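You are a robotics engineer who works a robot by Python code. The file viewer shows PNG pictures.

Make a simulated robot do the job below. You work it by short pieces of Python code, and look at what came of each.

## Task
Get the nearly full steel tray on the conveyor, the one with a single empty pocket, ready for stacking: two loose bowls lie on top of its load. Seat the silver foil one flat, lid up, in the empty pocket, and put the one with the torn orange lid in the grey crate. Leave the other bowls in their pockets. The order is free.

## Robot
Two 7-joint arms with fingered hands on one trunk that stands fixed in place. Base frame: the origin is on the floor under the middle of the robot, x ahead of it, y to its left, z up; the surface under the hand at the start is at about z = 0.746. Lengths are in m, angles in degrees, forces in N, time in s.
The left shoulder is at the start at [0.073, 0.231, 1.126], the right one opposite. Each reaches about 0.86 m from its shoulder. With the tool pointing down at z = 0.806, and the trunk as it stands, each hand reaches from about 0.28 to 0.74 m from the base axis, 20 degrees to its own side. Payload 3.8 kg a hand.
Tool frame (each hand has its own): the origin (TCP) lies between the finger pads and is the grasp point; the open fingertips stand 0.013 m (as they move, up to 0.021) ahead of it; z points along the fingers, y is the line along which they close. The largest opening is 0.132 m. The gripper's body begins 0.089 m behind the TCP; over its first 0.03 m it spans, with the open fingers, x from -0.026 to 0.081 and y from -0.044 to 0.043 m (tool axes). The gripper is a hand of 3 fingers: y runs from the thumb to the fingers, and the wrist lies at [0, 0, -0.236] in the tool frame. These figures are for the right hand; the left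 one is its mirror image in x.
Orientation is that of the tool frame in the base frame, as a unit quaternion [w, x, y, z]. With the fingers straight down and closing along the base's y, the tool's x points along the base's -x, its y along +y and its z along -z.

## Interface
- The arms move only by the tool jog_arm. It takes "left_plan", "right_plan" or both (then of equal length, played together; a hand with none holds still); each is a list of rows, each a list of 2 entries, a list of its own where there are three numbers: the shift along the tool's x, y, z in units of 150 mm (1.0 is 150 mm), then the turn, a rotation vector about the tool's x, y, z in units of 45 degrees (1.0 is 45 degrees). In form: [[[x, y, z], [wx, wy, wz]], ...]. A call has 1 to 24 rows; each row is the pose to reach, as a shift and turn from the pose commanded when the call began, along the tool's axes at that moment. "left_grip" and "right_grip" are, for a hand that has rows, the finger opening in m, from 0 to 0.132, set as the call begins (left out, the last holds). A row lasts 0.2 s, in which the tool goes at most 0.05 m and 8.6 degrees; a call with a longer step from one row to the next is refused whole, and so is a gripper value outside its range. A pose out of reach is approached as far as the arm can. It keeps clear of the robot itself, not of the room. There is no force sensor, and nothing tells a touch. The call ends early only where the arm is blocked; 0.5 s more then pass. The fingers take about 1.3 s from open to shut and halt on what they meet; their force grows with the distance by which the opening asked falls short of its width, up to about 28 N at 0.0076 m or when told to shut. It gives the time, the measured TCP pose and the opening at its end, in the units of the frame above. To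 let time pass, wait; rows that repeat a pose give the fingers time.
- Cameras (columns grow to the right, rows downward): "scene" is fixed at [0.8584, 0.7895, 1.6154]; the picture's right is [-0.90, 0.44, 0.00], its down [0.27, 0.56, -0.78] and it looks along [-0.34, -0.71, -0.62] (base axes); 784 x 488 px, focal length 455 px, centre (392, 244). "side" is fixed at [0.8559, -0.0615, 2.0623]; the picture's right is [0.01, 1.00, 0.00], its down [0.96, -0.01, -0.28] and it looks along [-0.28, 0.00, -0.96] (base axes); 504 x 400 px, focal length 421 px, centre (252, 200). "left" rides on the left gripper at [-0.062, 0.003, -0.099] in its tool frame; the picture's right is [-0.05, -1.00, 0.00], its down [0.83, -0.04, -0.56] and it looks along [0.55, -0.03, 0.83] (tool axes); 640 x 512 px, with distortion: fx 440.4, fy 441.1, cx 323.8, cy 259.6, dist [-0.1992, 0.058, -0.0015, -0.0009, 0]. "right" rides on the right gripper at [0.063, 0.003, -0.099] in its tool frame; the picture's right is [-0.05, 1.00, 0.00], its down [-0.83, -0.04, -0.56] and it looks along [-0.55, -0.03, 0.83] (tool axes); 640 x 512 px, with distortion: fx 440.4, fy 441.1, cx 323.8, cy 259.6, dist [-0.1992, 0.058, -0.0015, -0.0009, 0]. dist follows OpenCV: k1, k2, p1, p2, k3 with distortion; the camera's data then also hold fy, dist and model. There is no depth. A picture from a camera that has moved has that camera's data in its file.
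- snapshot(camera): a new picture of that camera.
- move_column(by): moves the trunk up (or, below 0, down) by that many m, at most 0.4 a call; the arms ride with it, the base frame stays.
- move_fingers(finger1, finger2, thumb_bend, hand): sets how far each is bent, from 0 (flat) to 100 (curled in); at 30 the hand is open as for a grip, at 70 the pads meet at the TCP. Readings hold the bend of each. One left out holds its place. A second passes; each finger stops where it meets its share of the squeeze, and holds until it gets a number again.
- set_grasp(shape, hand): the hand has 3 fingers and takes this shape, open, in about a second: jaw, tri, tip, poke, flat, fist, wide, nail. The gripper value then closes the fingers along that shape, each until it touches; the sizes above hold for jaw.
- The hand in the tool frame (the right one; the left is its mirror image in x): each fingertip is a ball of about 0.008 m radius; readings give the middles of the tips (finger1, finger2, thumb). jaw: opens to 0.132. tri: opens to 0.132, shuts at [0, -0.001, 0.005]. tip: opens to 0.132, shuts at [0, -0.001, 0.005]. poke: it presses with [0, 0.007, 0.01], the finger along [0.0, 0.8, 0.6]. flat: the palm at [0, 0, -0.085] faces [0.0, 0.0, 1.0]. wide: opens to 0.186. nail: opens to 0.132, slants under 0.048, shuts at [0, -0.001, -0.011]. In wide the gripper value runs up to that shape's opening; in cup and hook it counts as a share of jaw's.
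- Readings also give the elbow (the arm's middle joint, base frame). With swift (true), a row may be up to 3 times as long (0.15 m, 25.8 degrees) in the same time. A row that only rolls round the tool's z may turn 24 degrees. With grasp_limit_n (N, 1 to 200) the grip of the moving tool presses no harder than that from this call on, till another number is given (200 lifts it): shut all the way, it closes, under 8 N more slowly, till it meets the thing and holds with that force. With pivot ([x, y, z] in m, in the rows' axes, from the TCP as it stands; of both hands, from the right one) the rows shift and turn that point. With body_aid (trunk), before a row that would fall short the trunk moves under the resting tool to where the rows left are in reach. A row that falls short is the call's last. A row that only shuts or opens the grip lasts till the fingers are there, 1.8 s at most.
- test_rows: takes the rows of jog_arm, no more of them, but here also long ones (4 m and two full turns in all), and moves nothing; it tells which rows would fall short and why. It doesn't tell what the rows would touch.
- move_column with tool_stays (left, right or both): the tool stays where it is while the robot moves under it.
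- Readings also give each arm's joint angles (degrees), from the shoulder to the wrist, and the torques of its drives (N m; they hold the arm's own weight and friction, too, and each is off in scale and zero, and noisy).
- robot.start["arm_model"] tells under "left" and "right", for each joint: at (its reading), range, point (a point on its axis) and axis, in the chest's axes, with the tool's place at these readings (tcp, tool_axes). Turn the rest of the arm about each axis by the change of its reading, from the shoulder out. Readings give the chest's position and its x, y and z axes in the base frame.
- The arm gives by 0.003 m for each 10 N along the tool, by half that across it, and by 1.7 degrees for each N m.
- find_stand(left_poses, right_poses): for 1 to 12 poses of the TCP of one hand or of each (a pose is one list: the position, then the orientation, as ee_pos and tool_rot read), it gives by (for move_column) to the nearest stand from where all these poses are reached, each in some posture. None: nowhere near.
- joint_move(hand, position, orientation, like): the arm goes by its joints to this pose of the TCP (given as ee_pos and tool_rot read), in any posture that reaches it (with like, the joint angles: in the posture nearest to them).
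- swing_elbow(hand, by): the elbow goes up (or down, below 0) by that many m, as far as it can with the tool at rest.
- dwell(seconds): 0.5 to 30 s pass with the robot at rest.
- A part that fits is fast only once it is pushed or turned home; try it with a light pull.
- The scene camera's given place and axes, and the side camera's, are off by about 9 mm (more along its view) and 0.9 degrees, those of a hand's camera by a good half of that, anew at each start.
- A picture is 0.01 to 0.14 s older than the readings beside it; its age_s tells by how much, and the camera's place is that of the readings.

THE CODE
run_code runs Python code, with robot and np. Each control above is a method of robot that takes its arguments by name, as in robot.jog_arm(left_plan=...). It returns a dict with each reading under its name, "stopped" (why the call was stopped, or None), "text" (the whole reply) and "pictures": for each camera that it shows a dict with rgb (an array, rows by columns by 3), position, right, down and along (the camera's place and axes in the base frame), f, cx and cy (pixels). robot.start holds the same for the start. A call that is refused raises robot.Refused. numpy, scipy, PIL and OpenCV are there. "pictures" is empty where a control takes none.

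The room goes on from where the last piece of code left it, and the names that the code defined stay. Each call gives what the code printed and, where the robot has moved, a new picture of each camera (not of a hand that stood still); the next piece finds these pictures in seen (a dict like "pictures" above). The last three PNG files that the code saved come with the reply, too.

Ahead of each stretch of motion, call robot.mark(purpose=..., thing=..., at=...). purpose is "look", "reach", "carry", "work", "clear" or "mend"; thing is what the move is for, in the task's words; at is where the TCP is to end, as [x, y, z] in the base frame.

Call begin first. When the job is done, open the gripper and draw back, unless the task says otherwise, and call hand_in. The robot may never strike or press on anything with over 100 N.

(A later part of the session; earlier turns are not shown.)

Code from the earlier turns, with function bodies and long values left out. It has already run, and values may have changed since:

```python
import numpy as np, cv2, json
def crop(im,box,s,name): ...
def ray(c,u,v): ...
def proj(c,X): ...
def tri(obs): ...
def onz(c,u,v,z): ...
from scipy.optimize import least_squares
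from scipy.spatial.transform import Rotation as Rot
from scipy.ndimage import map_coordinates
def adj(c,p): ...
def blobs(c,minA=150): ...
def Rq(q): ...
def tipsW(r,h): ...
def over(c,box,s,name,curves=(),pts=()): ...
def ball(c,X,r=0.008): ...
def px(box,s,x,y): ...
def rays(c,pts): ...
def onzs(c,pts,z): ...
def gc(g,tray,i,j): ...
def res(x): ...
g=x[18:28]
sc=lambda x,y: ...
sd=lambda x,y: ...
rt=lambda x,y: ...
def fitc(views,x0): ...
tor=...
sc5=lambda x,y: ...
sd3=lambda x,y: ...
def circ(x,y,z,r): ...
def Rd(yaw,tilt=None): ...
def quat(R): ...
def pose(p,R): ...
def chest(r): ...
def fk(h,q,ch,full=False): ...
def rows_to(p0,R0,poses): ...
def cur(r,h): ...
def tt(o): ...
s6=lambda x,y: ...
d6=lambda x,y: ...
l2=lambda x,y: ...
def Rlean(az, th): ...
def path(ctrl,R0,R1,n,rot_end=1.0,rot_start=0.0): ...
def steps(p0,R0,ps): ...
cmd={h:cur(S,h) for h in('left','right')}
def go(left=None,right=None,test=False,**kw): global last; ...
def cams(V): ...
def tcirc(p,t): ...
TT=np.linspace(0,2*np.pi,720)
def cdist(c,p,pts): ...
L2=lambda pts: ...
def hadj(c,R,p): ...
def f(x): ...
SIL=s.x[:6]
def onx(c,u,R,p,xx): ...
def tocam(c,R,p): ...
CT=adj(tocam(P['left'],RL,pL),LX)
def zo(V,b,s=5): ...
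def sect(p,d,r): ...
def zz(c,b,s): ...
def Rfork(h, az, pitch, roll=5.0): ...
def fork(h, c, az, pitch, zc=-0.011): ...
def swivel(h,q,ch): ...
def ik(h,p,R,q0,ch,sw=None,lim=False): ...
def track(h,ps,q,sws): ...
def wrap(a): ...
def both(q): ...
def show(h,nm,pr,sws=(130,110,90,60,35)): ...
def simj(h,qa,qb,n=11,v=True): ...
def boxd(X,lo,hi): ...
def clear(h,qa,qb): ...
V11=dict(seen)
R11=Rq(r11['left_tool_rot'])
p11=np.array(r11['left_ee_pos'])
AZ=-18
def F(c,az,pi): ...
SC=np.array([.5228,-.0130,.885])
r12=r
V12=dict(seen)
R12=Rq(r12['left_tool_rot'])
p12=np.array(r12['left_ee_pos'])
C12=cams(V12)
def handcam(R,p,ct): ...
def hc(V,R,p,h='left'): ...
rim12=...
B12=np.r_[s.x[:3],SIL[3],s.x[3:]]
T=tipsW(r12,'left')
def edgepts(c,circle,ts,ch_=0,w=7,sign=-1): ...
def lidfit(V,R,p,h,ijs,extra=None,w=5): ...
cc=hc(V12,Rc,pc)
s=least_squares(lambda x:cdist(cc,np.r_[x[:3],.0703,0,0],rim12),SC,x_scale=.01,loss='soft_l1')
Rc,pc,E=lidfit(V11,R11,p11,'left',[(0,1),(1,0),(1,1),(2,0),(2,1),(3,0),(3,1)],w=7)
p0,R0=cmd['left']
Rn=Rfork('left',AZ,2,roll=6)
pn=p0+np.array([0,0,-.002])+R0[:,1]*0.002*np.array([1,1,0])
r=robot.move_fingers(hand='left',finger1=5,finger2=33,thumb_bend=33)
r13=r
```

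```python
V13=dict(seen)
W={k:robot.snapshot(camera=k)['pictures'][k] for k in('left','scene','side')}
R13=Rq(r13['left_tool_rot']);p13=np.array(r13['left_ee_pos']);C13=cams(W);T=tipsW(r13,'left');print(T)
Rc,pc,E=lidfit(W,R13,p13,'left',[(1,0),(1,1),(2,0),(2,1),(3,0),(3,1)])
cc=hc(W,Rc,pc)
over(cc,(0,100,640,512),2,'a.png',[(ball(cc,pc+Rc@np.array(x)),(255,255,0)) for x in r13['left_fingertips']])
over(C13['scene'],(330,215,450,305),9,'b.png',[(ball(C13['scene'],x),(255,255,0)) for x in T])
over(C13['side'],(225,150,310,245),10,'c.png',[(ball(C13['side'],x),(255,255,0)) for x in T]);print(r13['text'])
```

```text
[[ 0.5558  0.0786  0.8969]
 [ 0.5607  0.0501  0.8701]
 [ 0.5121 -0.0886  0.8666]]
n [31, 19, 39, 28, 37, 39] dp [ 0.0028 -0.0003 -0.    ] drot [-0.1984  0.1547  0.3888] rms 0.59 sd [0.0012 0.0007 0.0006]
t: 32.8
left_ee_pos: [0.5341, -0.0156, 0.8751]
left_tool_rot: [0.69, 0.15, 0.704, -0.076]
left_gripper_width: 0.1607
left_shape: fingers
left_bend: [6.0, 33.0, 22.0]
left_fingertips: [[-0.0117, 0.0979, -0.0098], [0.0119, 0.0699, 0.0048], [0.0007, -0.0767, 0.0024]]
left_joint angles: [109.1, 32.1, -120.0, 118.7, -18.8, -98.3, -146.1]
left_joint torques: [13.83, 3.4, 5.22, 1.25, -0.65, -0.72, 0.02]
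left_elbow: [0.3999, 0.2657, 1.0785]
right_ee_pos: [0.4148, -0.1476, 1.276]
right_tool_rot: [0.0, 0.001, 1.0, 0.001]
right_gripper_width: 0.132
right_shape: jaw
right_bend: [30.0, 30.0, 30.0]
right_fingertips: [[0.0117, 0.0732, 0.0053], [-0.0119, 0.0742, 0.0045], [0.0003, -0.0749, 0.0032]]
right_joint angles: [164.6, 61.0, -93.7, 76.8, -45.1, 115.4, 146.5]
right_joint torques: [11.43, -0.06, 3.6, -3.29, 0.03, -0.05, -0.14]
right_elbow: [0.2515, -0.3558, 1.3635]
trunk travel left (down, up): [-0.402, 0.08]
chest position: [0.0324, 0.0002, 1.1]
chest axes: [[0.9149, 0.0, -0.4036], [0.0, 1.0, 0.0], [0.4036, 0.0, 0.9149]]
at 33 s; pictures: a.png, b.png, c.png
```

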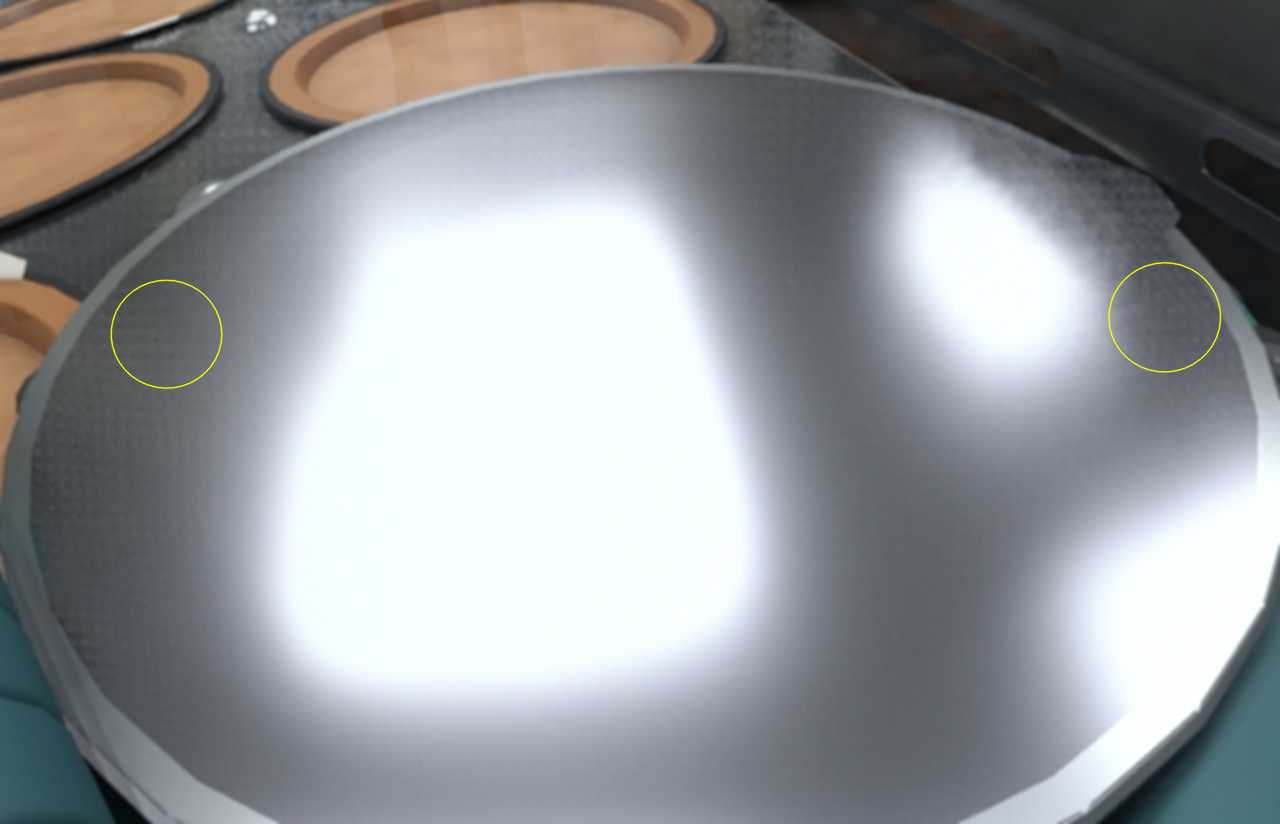

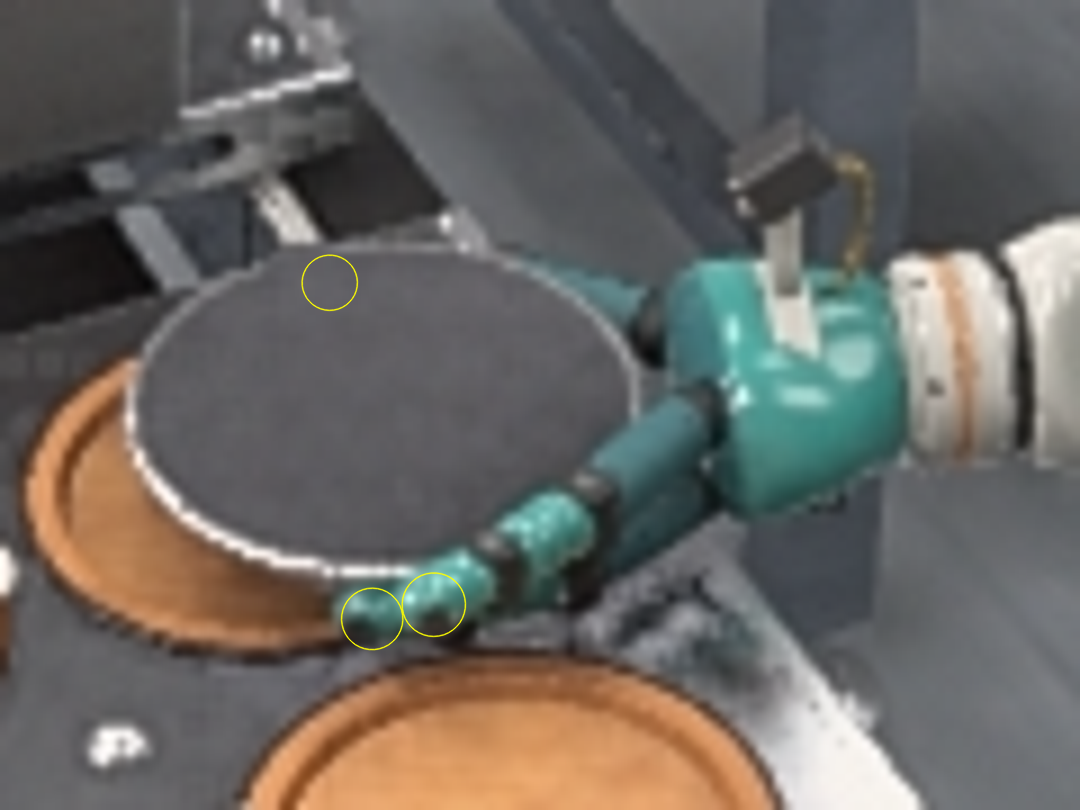

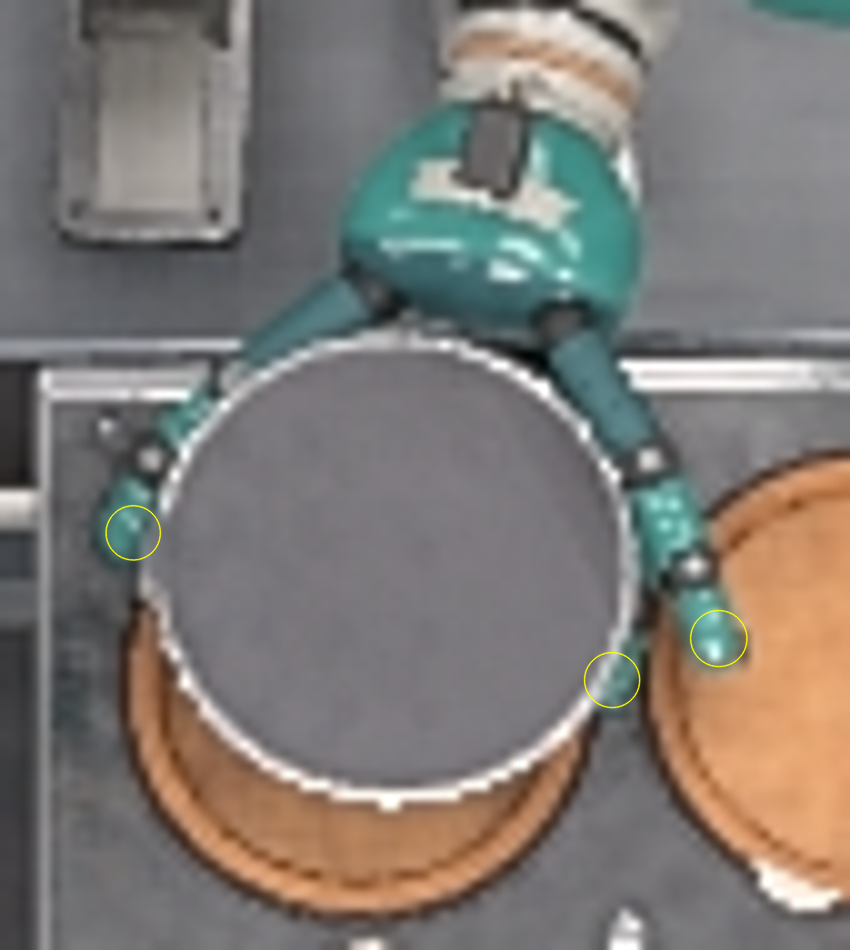

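```python
p0,R0=cmd['left']
Rn=Rfork('left',AZ,0.5,roll=6);pv=np.array([0,0,-.075])
pn=p0+R0@pv-Rn@pv
r=go(left=[(pn,Rn)])
r=robot.move_fingers(hand='left',thumb_bend=34);last=r;r14=r
print(r['left_ee_pos'],r['left_gripper_width'],r['left_bend'],r['left_fingertips'],r['stopped'])
```

```text
left max step [0.002 1.5  ]
left pos [ 0.535  -0.0154  0.8761] err [ 0.001  -0.0003  0.0005] rot err [ 0.    0.05 -0.22] width 0.1588 bend [6.0, 33.0, 28.0] 
 tips [[-0.0117, 0.0979, -0.0098], [0.0119, 0.0699, 0.0048], [-0.0007, -0.0749, 0.0026]] 
 q [108.8, 31.6, -120.4, 118.1, -20.1, -99.4, -146.0] tau [13.82, 3.06, 4.66, 1.05, -0.69, -0.57, 0.05]
t 33.5 stopped None
[0.5348, -0.0154, 0.8759] 0.1513 [6.0, 33.0, 32.0] [[-0.0117, 0.0979, -0.0098], [0.0119, 0.0699, 0.0048], [-0.0006, -0.0667, 0.0044]] None
at 35 s; pictures: scene, left, side
```

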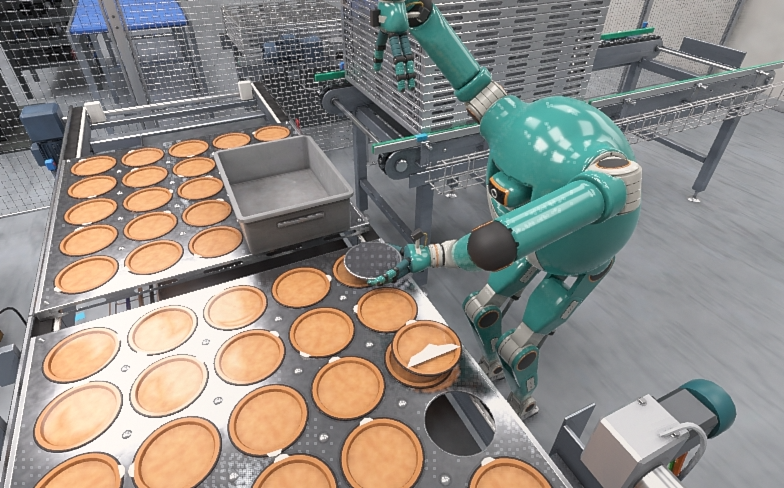

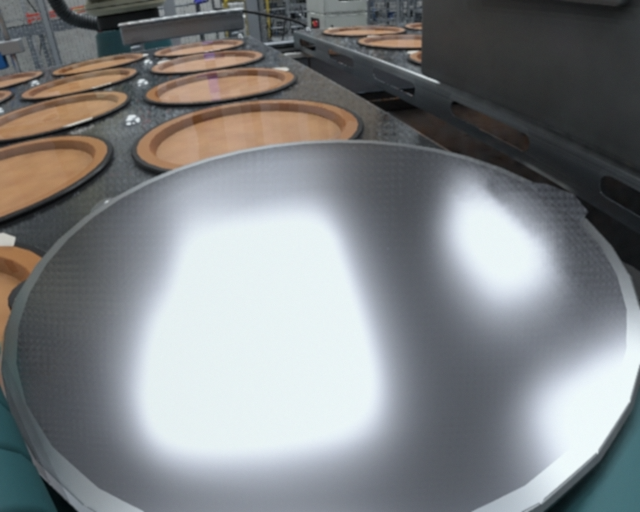

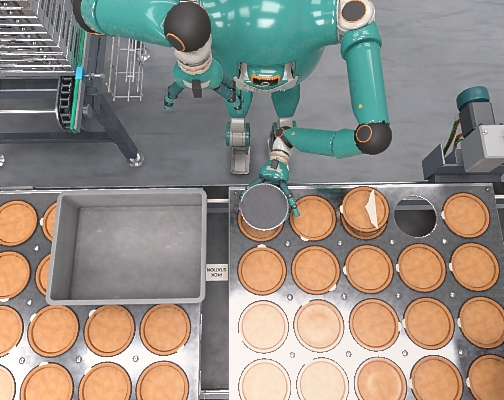

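```python
V14=dict(seen)
robot.mark(purpose="carry",thing="silver foil bowl",at=[.571,.431,.878])
p0,R0=cmd['left']
ps=[(p0+[0,0,z],Rfork('left',AZ,pi,roll=ro)) for z,pi,ro in((.003,0,5.8),(.009,-1,5.5),(.018,-2.5,5.2),(.028,-3.5,5),(.037,-4,5),(.042,-4,5))]
r=go(left=ps);r15=r
```

```text
left max step [0.01 1.53]
left pos [ 0.5341 -0.0146  0.9155] err [ 0.0001  0.0005 -0.0021] rot err [-0.04  0.29 -0.25] width 0.1499 bend [6.0, 34.0, 35.0] 
 tips [[-0.0117, 0.0979, -0.0098], [0.0116, 0.0682, 0.005], [0.0003, -0.066, 0.0016]] 
 q [111.5, 33.5, -119.1, 121.3, -21.6, -102.0, -146.8] tau [15.59, 3.9, 6.09, 0.95, -0.98, -0.87, -0.01]
t 36.1 stopped None
at 36 s; pictures: scene, left, side
```

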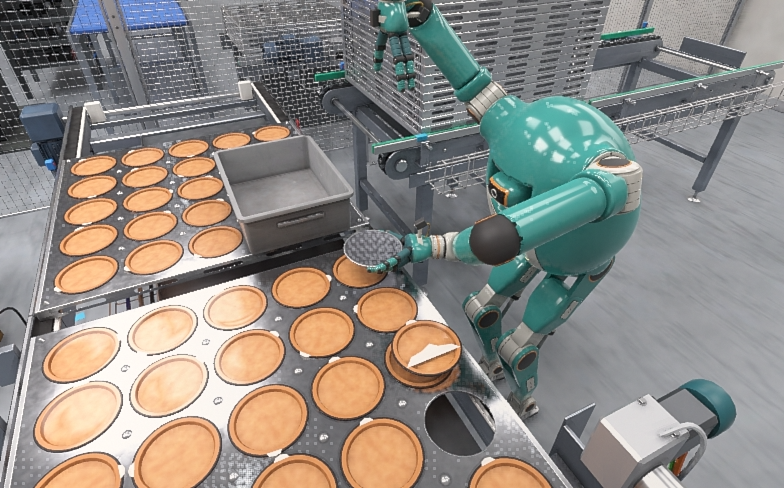

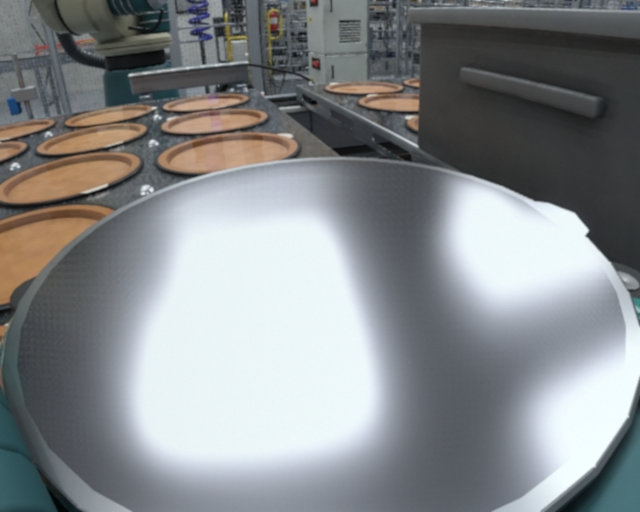

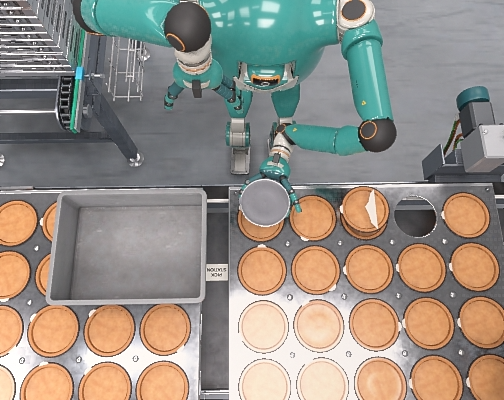

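```python
V15=dict(seen);R15=Rq(r15['left_tool_rot']);p15=np.array(r15['left_ee_pos']);C15=cams(V15);C15['left']=hc(V15,R15,p15)
rim15=np.array([(320,157),(250,163),(180,181),(115,210),(60,250),(22,297),(3,340),(5,395),(30,455),(58,508),(400,161),(470,175),(600,250),(626,295),(638,330),(630,410),(600,465),(555,510)],float)
s=least_squares(lambda x:cdist(C15['left'],np.r_[x[:3],.0703,x[3:]],rim15),np.r_[.527,-.013,.925,0,0],x_scale=.01,loss='soft_l1');print(s.x,s.fun.round(1));B15=np.r_[s.x[:3],.0703,s.x[3:]]
bt=R15.T@(B15[:3]-p15);nt=R15.T@np.r_[B15[4:],1];print('in tool',bt,nt,'tilt',np.degrees(B15[4:]))
T=tipsW(r15,'left');print(T)
over(C15['left'],(0,100,640,512),2,'a.png',[(tcirc(B15,TT),(255,0,0))])
over(C15['scene'],(330,205,450,295),9,'b.png',[(tcirc(B15,TT),(255,0,0))]+[(ball(C15['scene'],x),(255,255,0)) for x in T])
over(C15['side'],(225,150,310,245),10,'c.png',[(tcirc(B15,TT),(255,0,0))]+[(ball(C15['side'],x),(255,255,0)) for x in T]);
```

```text
[ 0.5242 -0.0108  0.9194 -0.0468  0.0128] [-0.8  0.2 -0.1 -0.   0.1  0.4  1.8 -3.2 -6.   6.7 -0.8  0.5  3.  -0.4  0.1 -1.  -0.1  0.5]
in tool [-0.0045  0.0009 -0.0103] [-0.9976  0.0825  0.0168] tilt [-2.6826  0.7319]
[[ 0.5538  0.0806  0.9348]
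 [ 0.5608  0.0492  0.9101]
 [ 0.5154 -0.0777  0.9097]]
at 36 s; pictures: a.png, b.png, c.png
```

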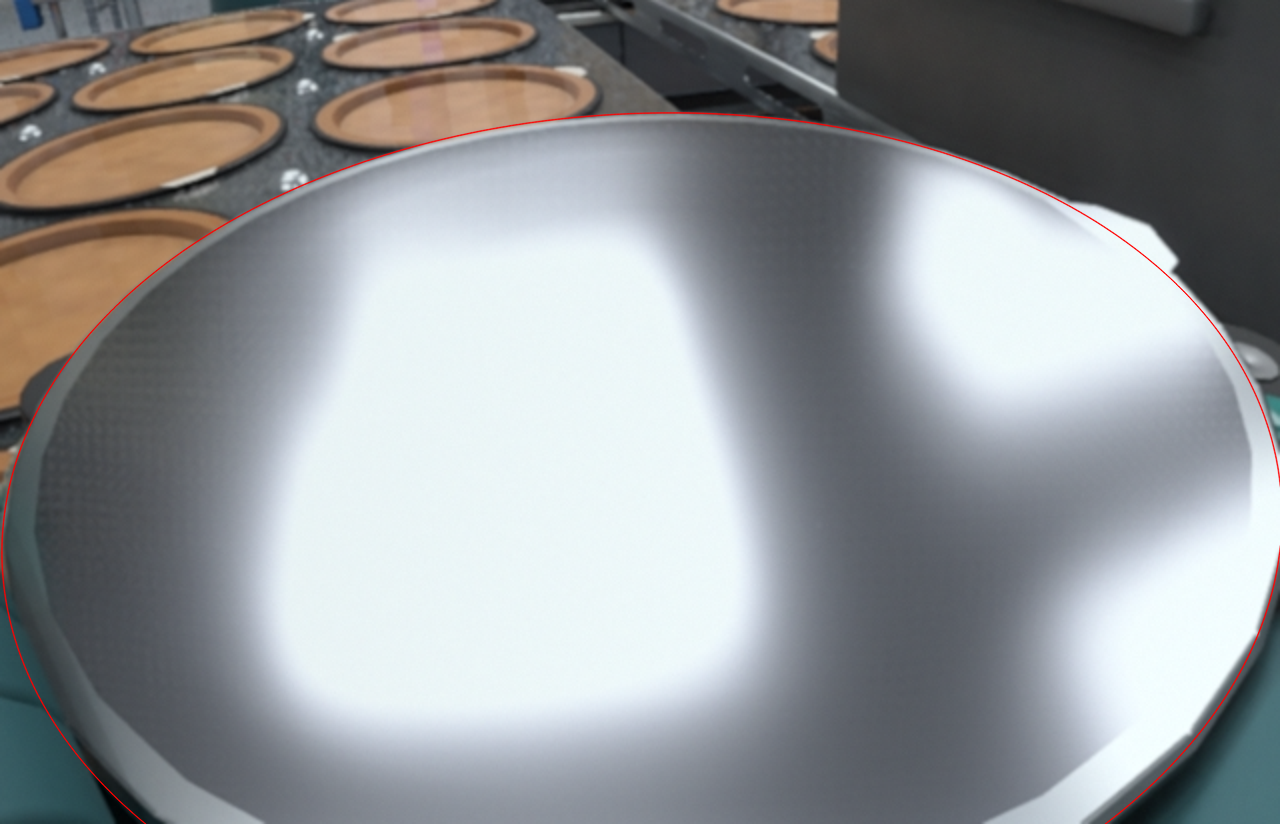

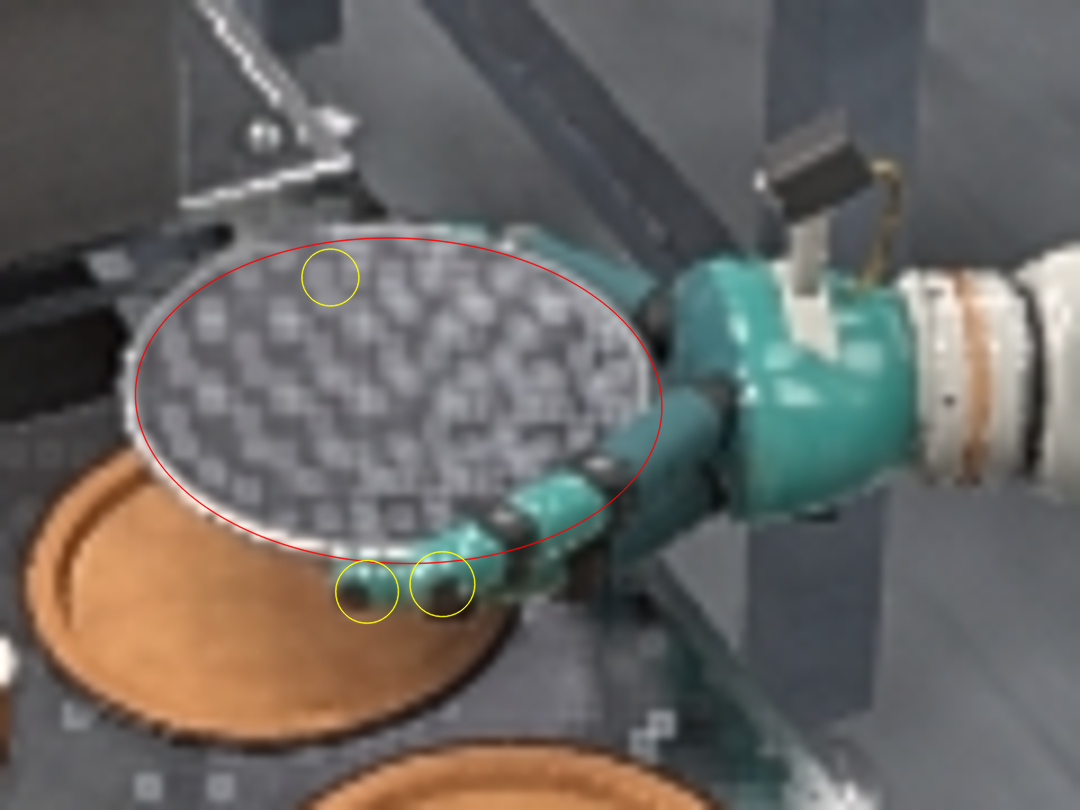

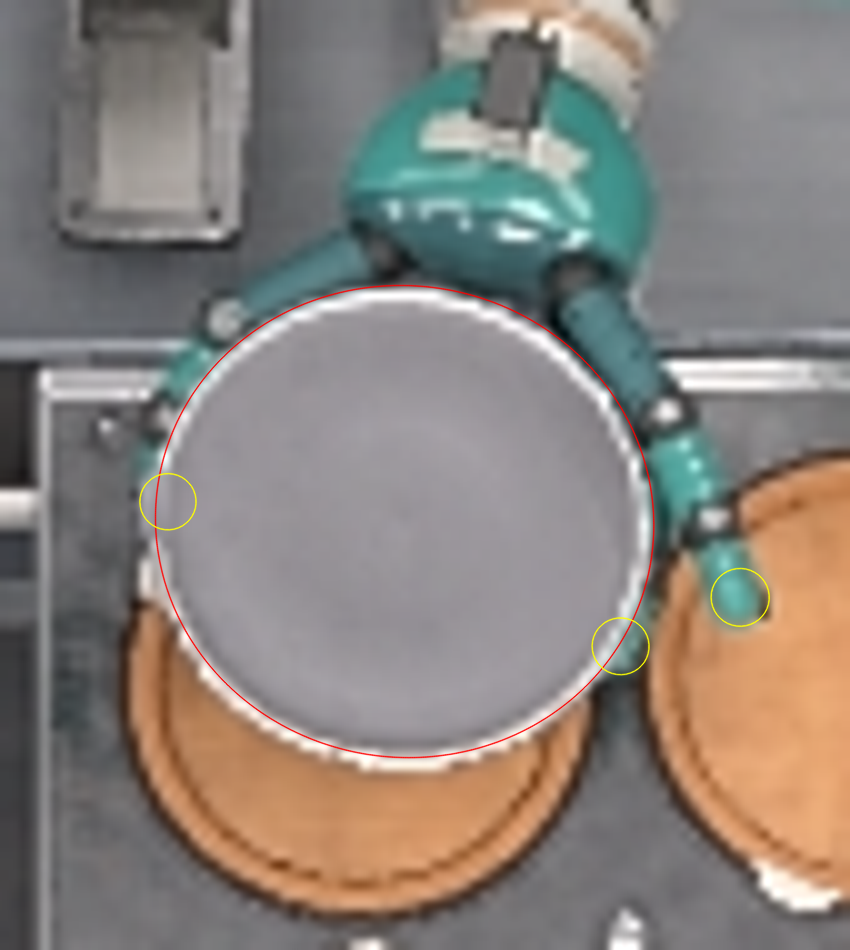

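```python
print('flap apex',tri([sc(520,497),sd(582,148)]))
BIAS=np.array([.0028,-.0005,.001])
HOLE=np.array([.5602,.4322])
def hold(c,az,pi,roll=5):
    R=Rfork('left',az,pi,roll);return np.array(c)-BIAS-R@bt,R
pe,Re=hold([*HOLE,.915],-5,-3)
p0,R0=cmd['left']
ps=path([p0,p0+[.035,.06,.05],p0+[.075,.25,.05],pe+[.012,-.07,.07],pe],R0,Re,20)
for p,R in ps[1::2]: print(p.round(3))
r=go(left=ps,test=True)
if 'every row' in r['text']:
    r=go(left=ps);r16=r
```

```text
flap apex (array([0.5365, 0.2799, 0.8881]), [0.0013, 0.0013])
[ 0.542 -0.     0.928]
[0.556 0.042 0.943]
[0.57  0.099 0.955]
[0.58  0.158 0.961]
[0.585 0.217 0.964]
[0.585 0.277 0.963]
[0.582 0.337 0.955]
[0.575 0.389 0.939]
[0.57  0.419 0.92 ]
[0.568 0.431 0.91 ]
left max step [0.03  0.825]
every row is in reach
left fingertips at the last pose, as now bent (base frame): [[0.566, 0.528, 0.93], [0.579, 0.499, 0.904], [0.563, 0.366, 0.904]]
left max step [0.03  0.825]
left pos [0.5666 0.4318 0.9089] err [-0.0013  0.0005 -0.0011] rot err [ 0.09  0.05 -0.08] width 0.1498 bend [6.0, 34.0, 36.0] 
 tips [[-0.0117, 0.0979, -0.0098], [0.0116, 0.0682, 0.005], [0.0003, -0.066, 0.0016]] 
 q [96.4, 97.3, -124.4, 113.6, -63.2, -65.2, -116.4] tau [8.35, 5.8, 5.49, 0.16, -0.34, -1.34, -0.03]
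t 40.5 stopped None
at 40 s; pictures: scene, left, side
```

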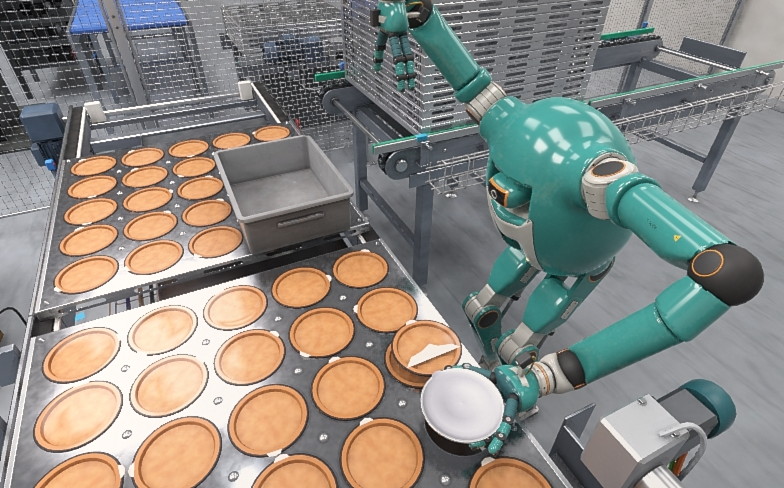

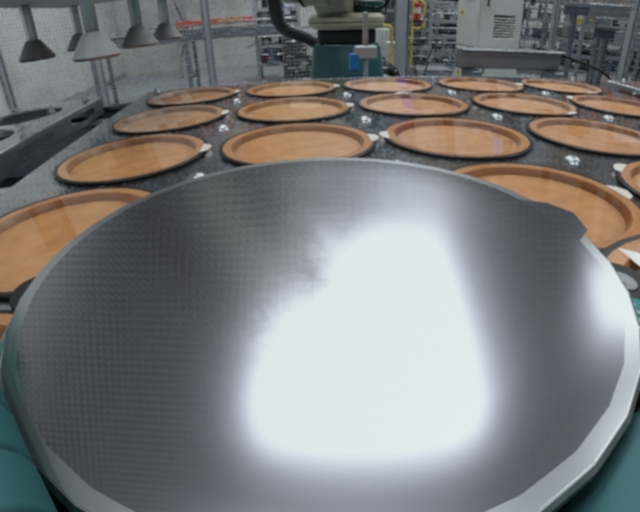

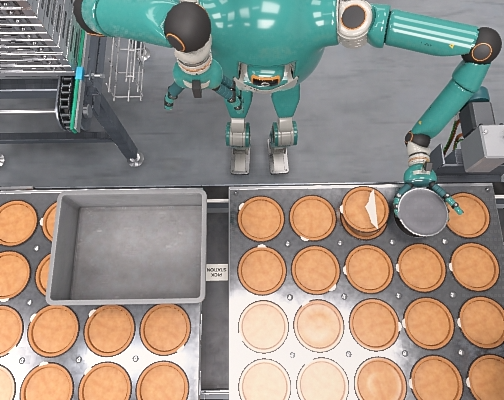

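```python
V16=dict(seen);R16=Rq(r16['left_tool_rot']);p16=np.array(r16['left_ee_pos']);C16=cams(V16)
Rc,pc,E=lidfit(V16,R16,p16,'left',[(2,2),(2,3),(2,4),(3,2),(3,3),(3,4),(1,2),(1,4),(2,1)],w=5)
b=pc+Rc@bt;n=Rc@nt;print(b,n);B16=np.r_[b,.0703,n[:2]/n[2]]
cu=[(tcirc(B16,TT),(255,0,0)),(circ(*HOLE,.856,.063),(255,255,0)),(circ(*tor),(0,255,0))]
over(C16['scene'],(380,310,590,488),6,'b.png',cu)
over(C16['side'],(330,110,504,260),7,'c.png',cu);
print(tri([(C16['scene'],593,405),(C16['side'],422,148)]),tri([(C16['scene'],553,436),(C16['side'],440,146)]))
```

```text
n [26, 37, 36, 37, 39, 26, 12, 20] dp [ 0.0031 -0.0001  0.0026] drot [-0.2516  0.151   0.0708] rms 0.51 sd [0.0011 0.0014 0.0007]
[0.5593 0.4332 0.9156] [-0.0324  0.0012  1.0007]
(array([0.3205, 0.5025, 0.8322]), [0.0145, 0.0145]) (array([0.381 , 0.5267, 0.8525]), [0.0401, 0.0401])
at 40 s; pictures: b.png, c.png
```

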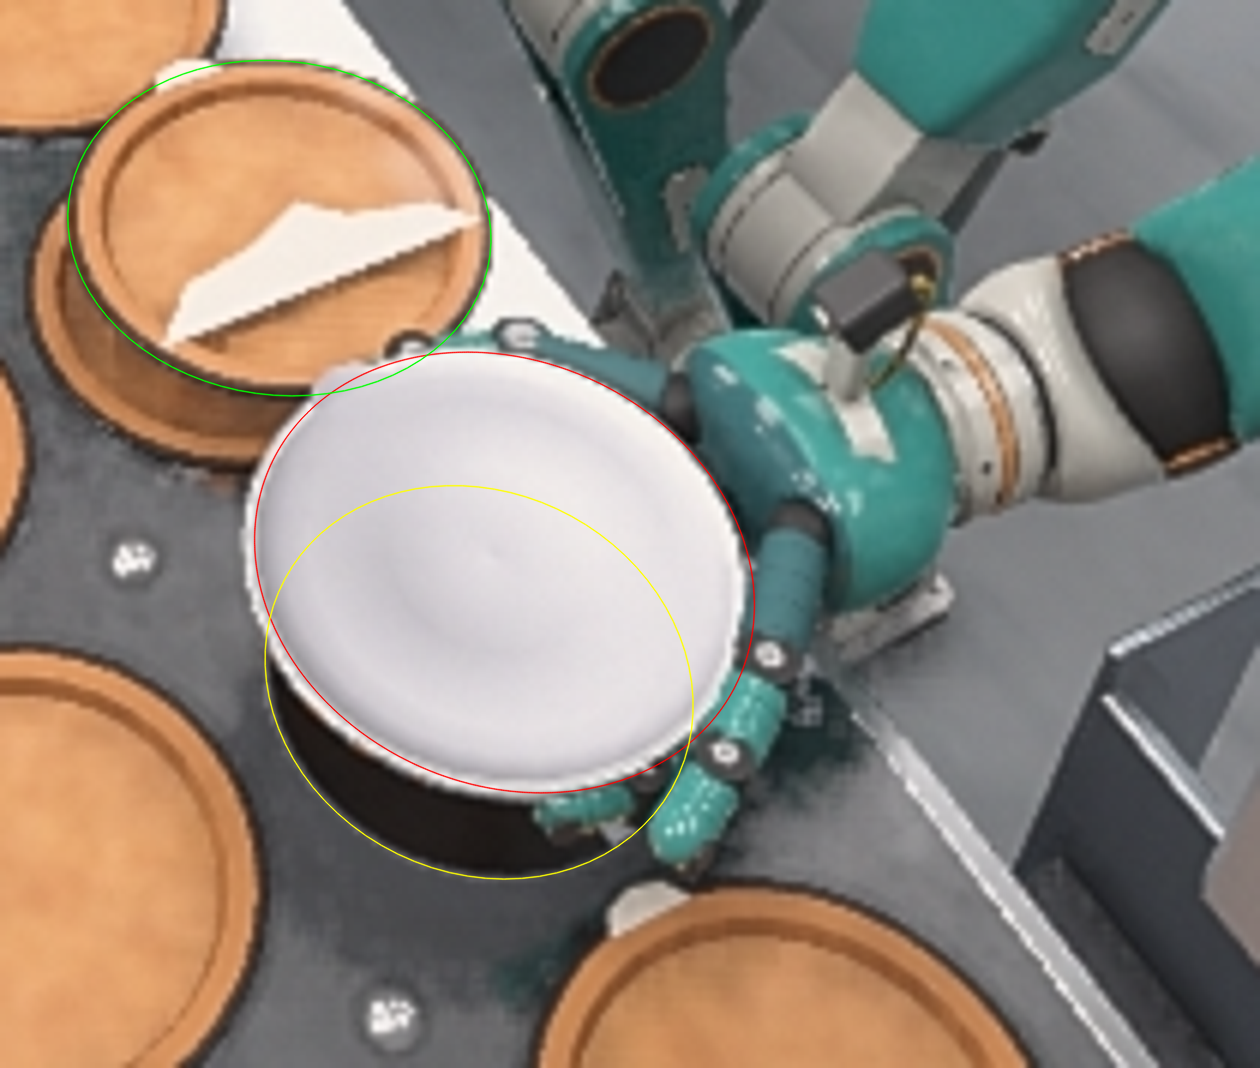

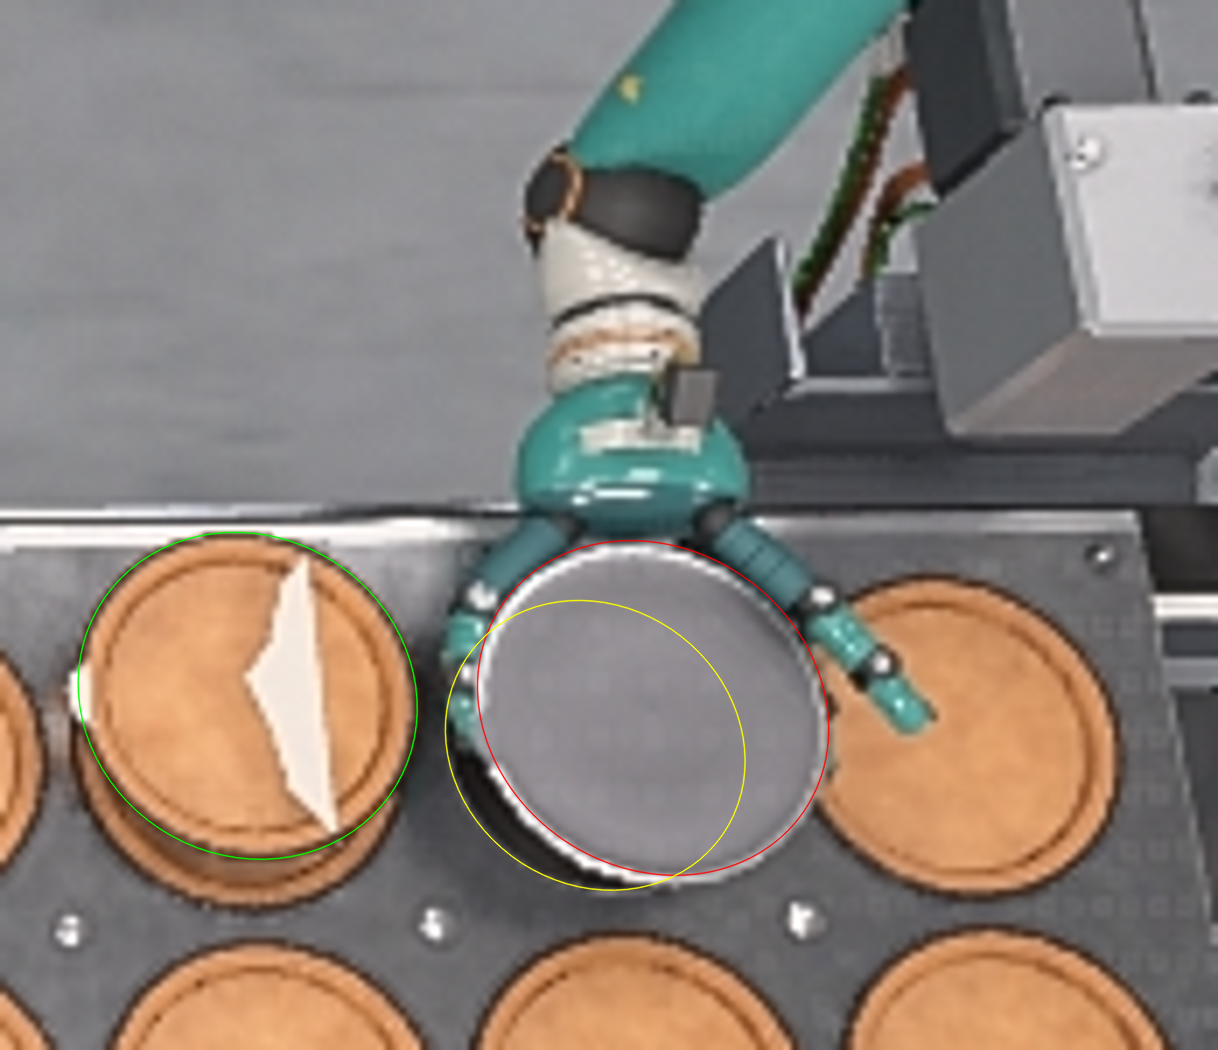

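```python
p0,R0=cmd['left']
d=np.array([-.0025,.0012,0])
zt=0.8765-0.0018-(p16[2]-p0[2])   # commanded height for a true tool height of 0.8765
ps=[(np.r_[p0[:2]+d[:2]*k,p0[2]+(zt-p0[2])*s_],Rfork('left',-5,pi,ro)) for k,s_,pi,ro in((.4,.1,-2.5,5),(.8,.32,-1.5,5),(1,.56,0,5),(1,.78,2,4.8),(1,.93,3.7,4.6),(1,1,4.5,4.5))]
r=go(left=ps);r17=r
```

```text
left max step [0.008 2.01 ]
left pos [0.5651 0.4326 0.8761] err [-0.0003  0.0001  0.0003] rot err [-0.15 -0.    0.15] width 0.1498 bend [6.0, 34.0, 36.0] 
 tips [[-0.0117, 0.0979, -0.0098], [0.0116, 0.0682, 0.005], [0.0003, -0.066, 0.0016]] 
 q [95.8, 96.8, -124.5, 113.5, -59.7, -59.0, -117.5] tau [8.91, 6.71, 5.74, 0.01, -0.39, -1.25, 0.0]
t 42.0 stopped None
at 42 s; pictures: scene, left, side
```

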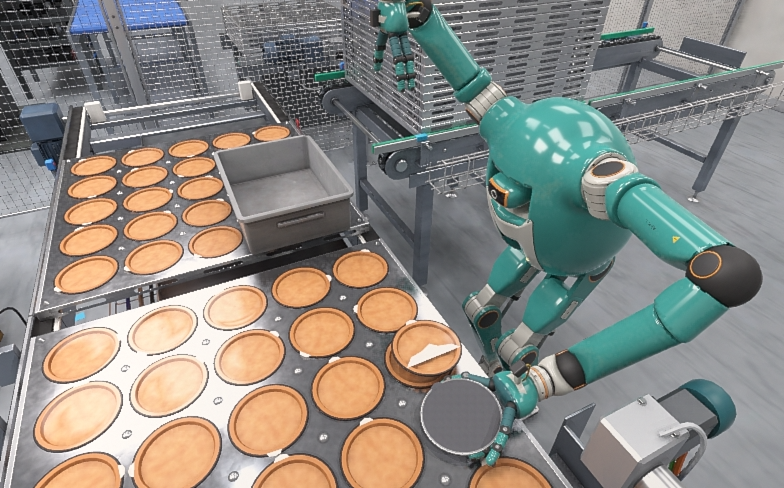

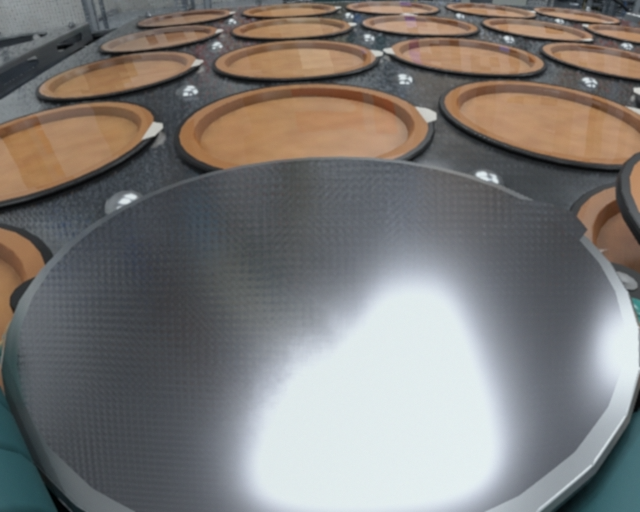

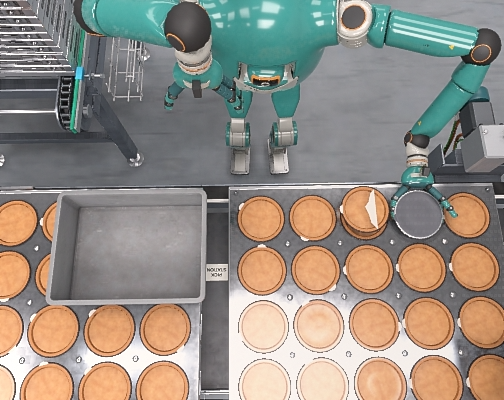

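```python
robot.mark(purpose="clear",thing="silver foil bowl",at=[.47,.48,1.02])
p0,R0=cmd['left'];fw=np.array([np.cos(np.radians(-5)),np.sin(np.radians(-5)),0])
ps=[(p0-fw*b+[0,0,z],R0) for b,z in((0,0),(.001,0),(.004,0),(.010,0),(.019,.0005),(.032,.001),(.048,.002),(.066,.004))]
a=ps[-1][0]
ps+=[(a+np.array(d),Rfork('left',az,pi,4.5)) for d,az,pi in(([-.015,.005,.010],-5,4.5),([-.024,.013,.030],-6,4.5),([-.028,.024,.060],-7,5),([-.029,.035,.093],-8,5.5),([-.029,.043,.122],-9,6),([-.029,.047,.138],-10,6))]
r=go(left=ps,test=True)
if 'every row' in r['text']:
    r=go(left=ps,left_grip=0.157);r18=r
```

```text
left max step [0.035 1.118]
every row is in reach
left fingertips at the last pose, as now bent (base frame): [[0.48, 0.582, 1.038], [0.487, 0.552, 1.011], [0.46, 0.42, 1.012]]
left max step [0.035 1.118]
left pos [0.4681 0.486  1.0172] err [-0.0025  0.0007 -0.0006] rot err [-0.12  0.02  0.16] width 0.1583 bend [18.0, 18.0, 10.0] 
 tips [[-0.0122, 0.0871, -0.0029], [0.0119, 0.0873, -0.002], [-0.0005, -0.0879, -0.0035]] 
 q [91.5, 133.9, -107.1, 125.7, -90.0, -32.2, -90.9] tau [1.12, 4.64, 5.29, -0.81, 0.09, -0.99, -0.05]
t 47.1 stopped None
at 47 s; pictures: scene, left, side
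```

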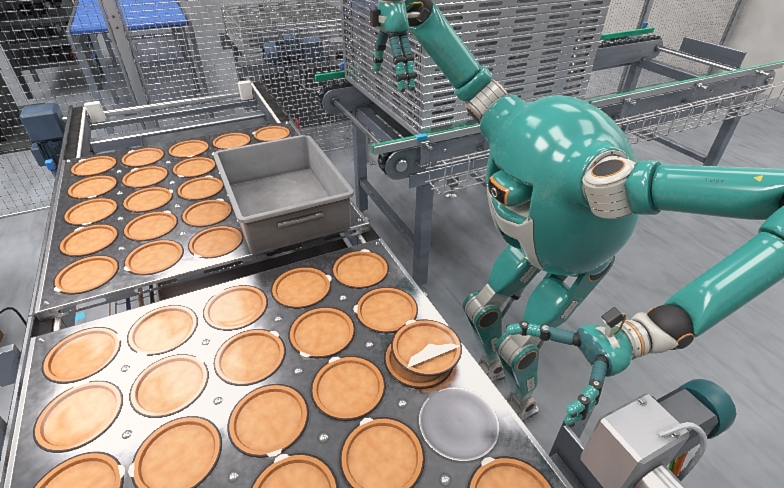

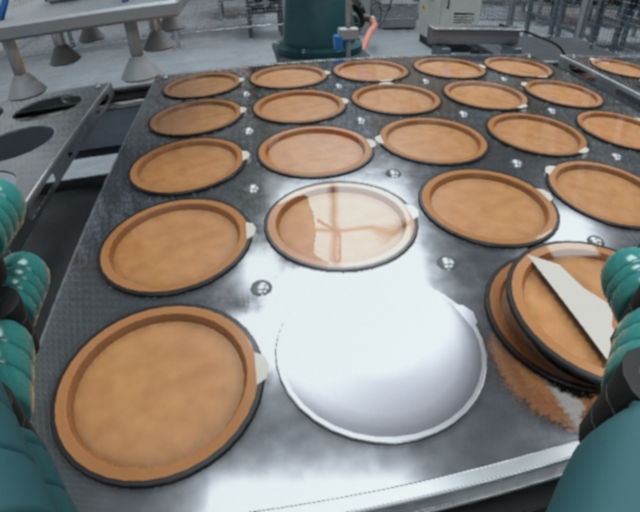

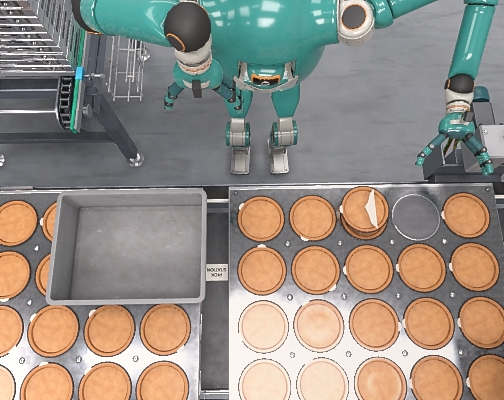

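```python
V18=dict(seen);R18=Rq(r18['left_tool_rot']);p18=np.array(r18['left_ee_pos']);C18=cams(V18)
Rc,pc,E=lidfit(V18,R18,p18,'left',[(0,4),(1,2),(1,4),(2,2),(2,3),(2,4),(3,2),(3,3),(3,4),(2,1),(1,1)],w=7)
cc=hc(V18,Rc,pc);C18['left']=cc
cu=[(circ(*HOLE,.859,.0703),(255,0,0)),(circ(*tor),(0,255,0))]
over(cc,(240,220,640,480),3,'a.png',cu)
over(C18['scene'],(380,310,520,475),7,'b.png',cu)
over(C18['side'],(330,175,450,250),9,'c.png',cu);
```

```text
n [28, 40, 38, 40, 39, 39, 40, 39, 33, 39, 27] dp [ 0.0056 -0.0012  0.0019] drot [-0.0079  0.2915  0.3614] rms 0.43 sd [0.0005 0.0006 0.0006]
at 47 s; pictures: a.png, b.png, c.png
```

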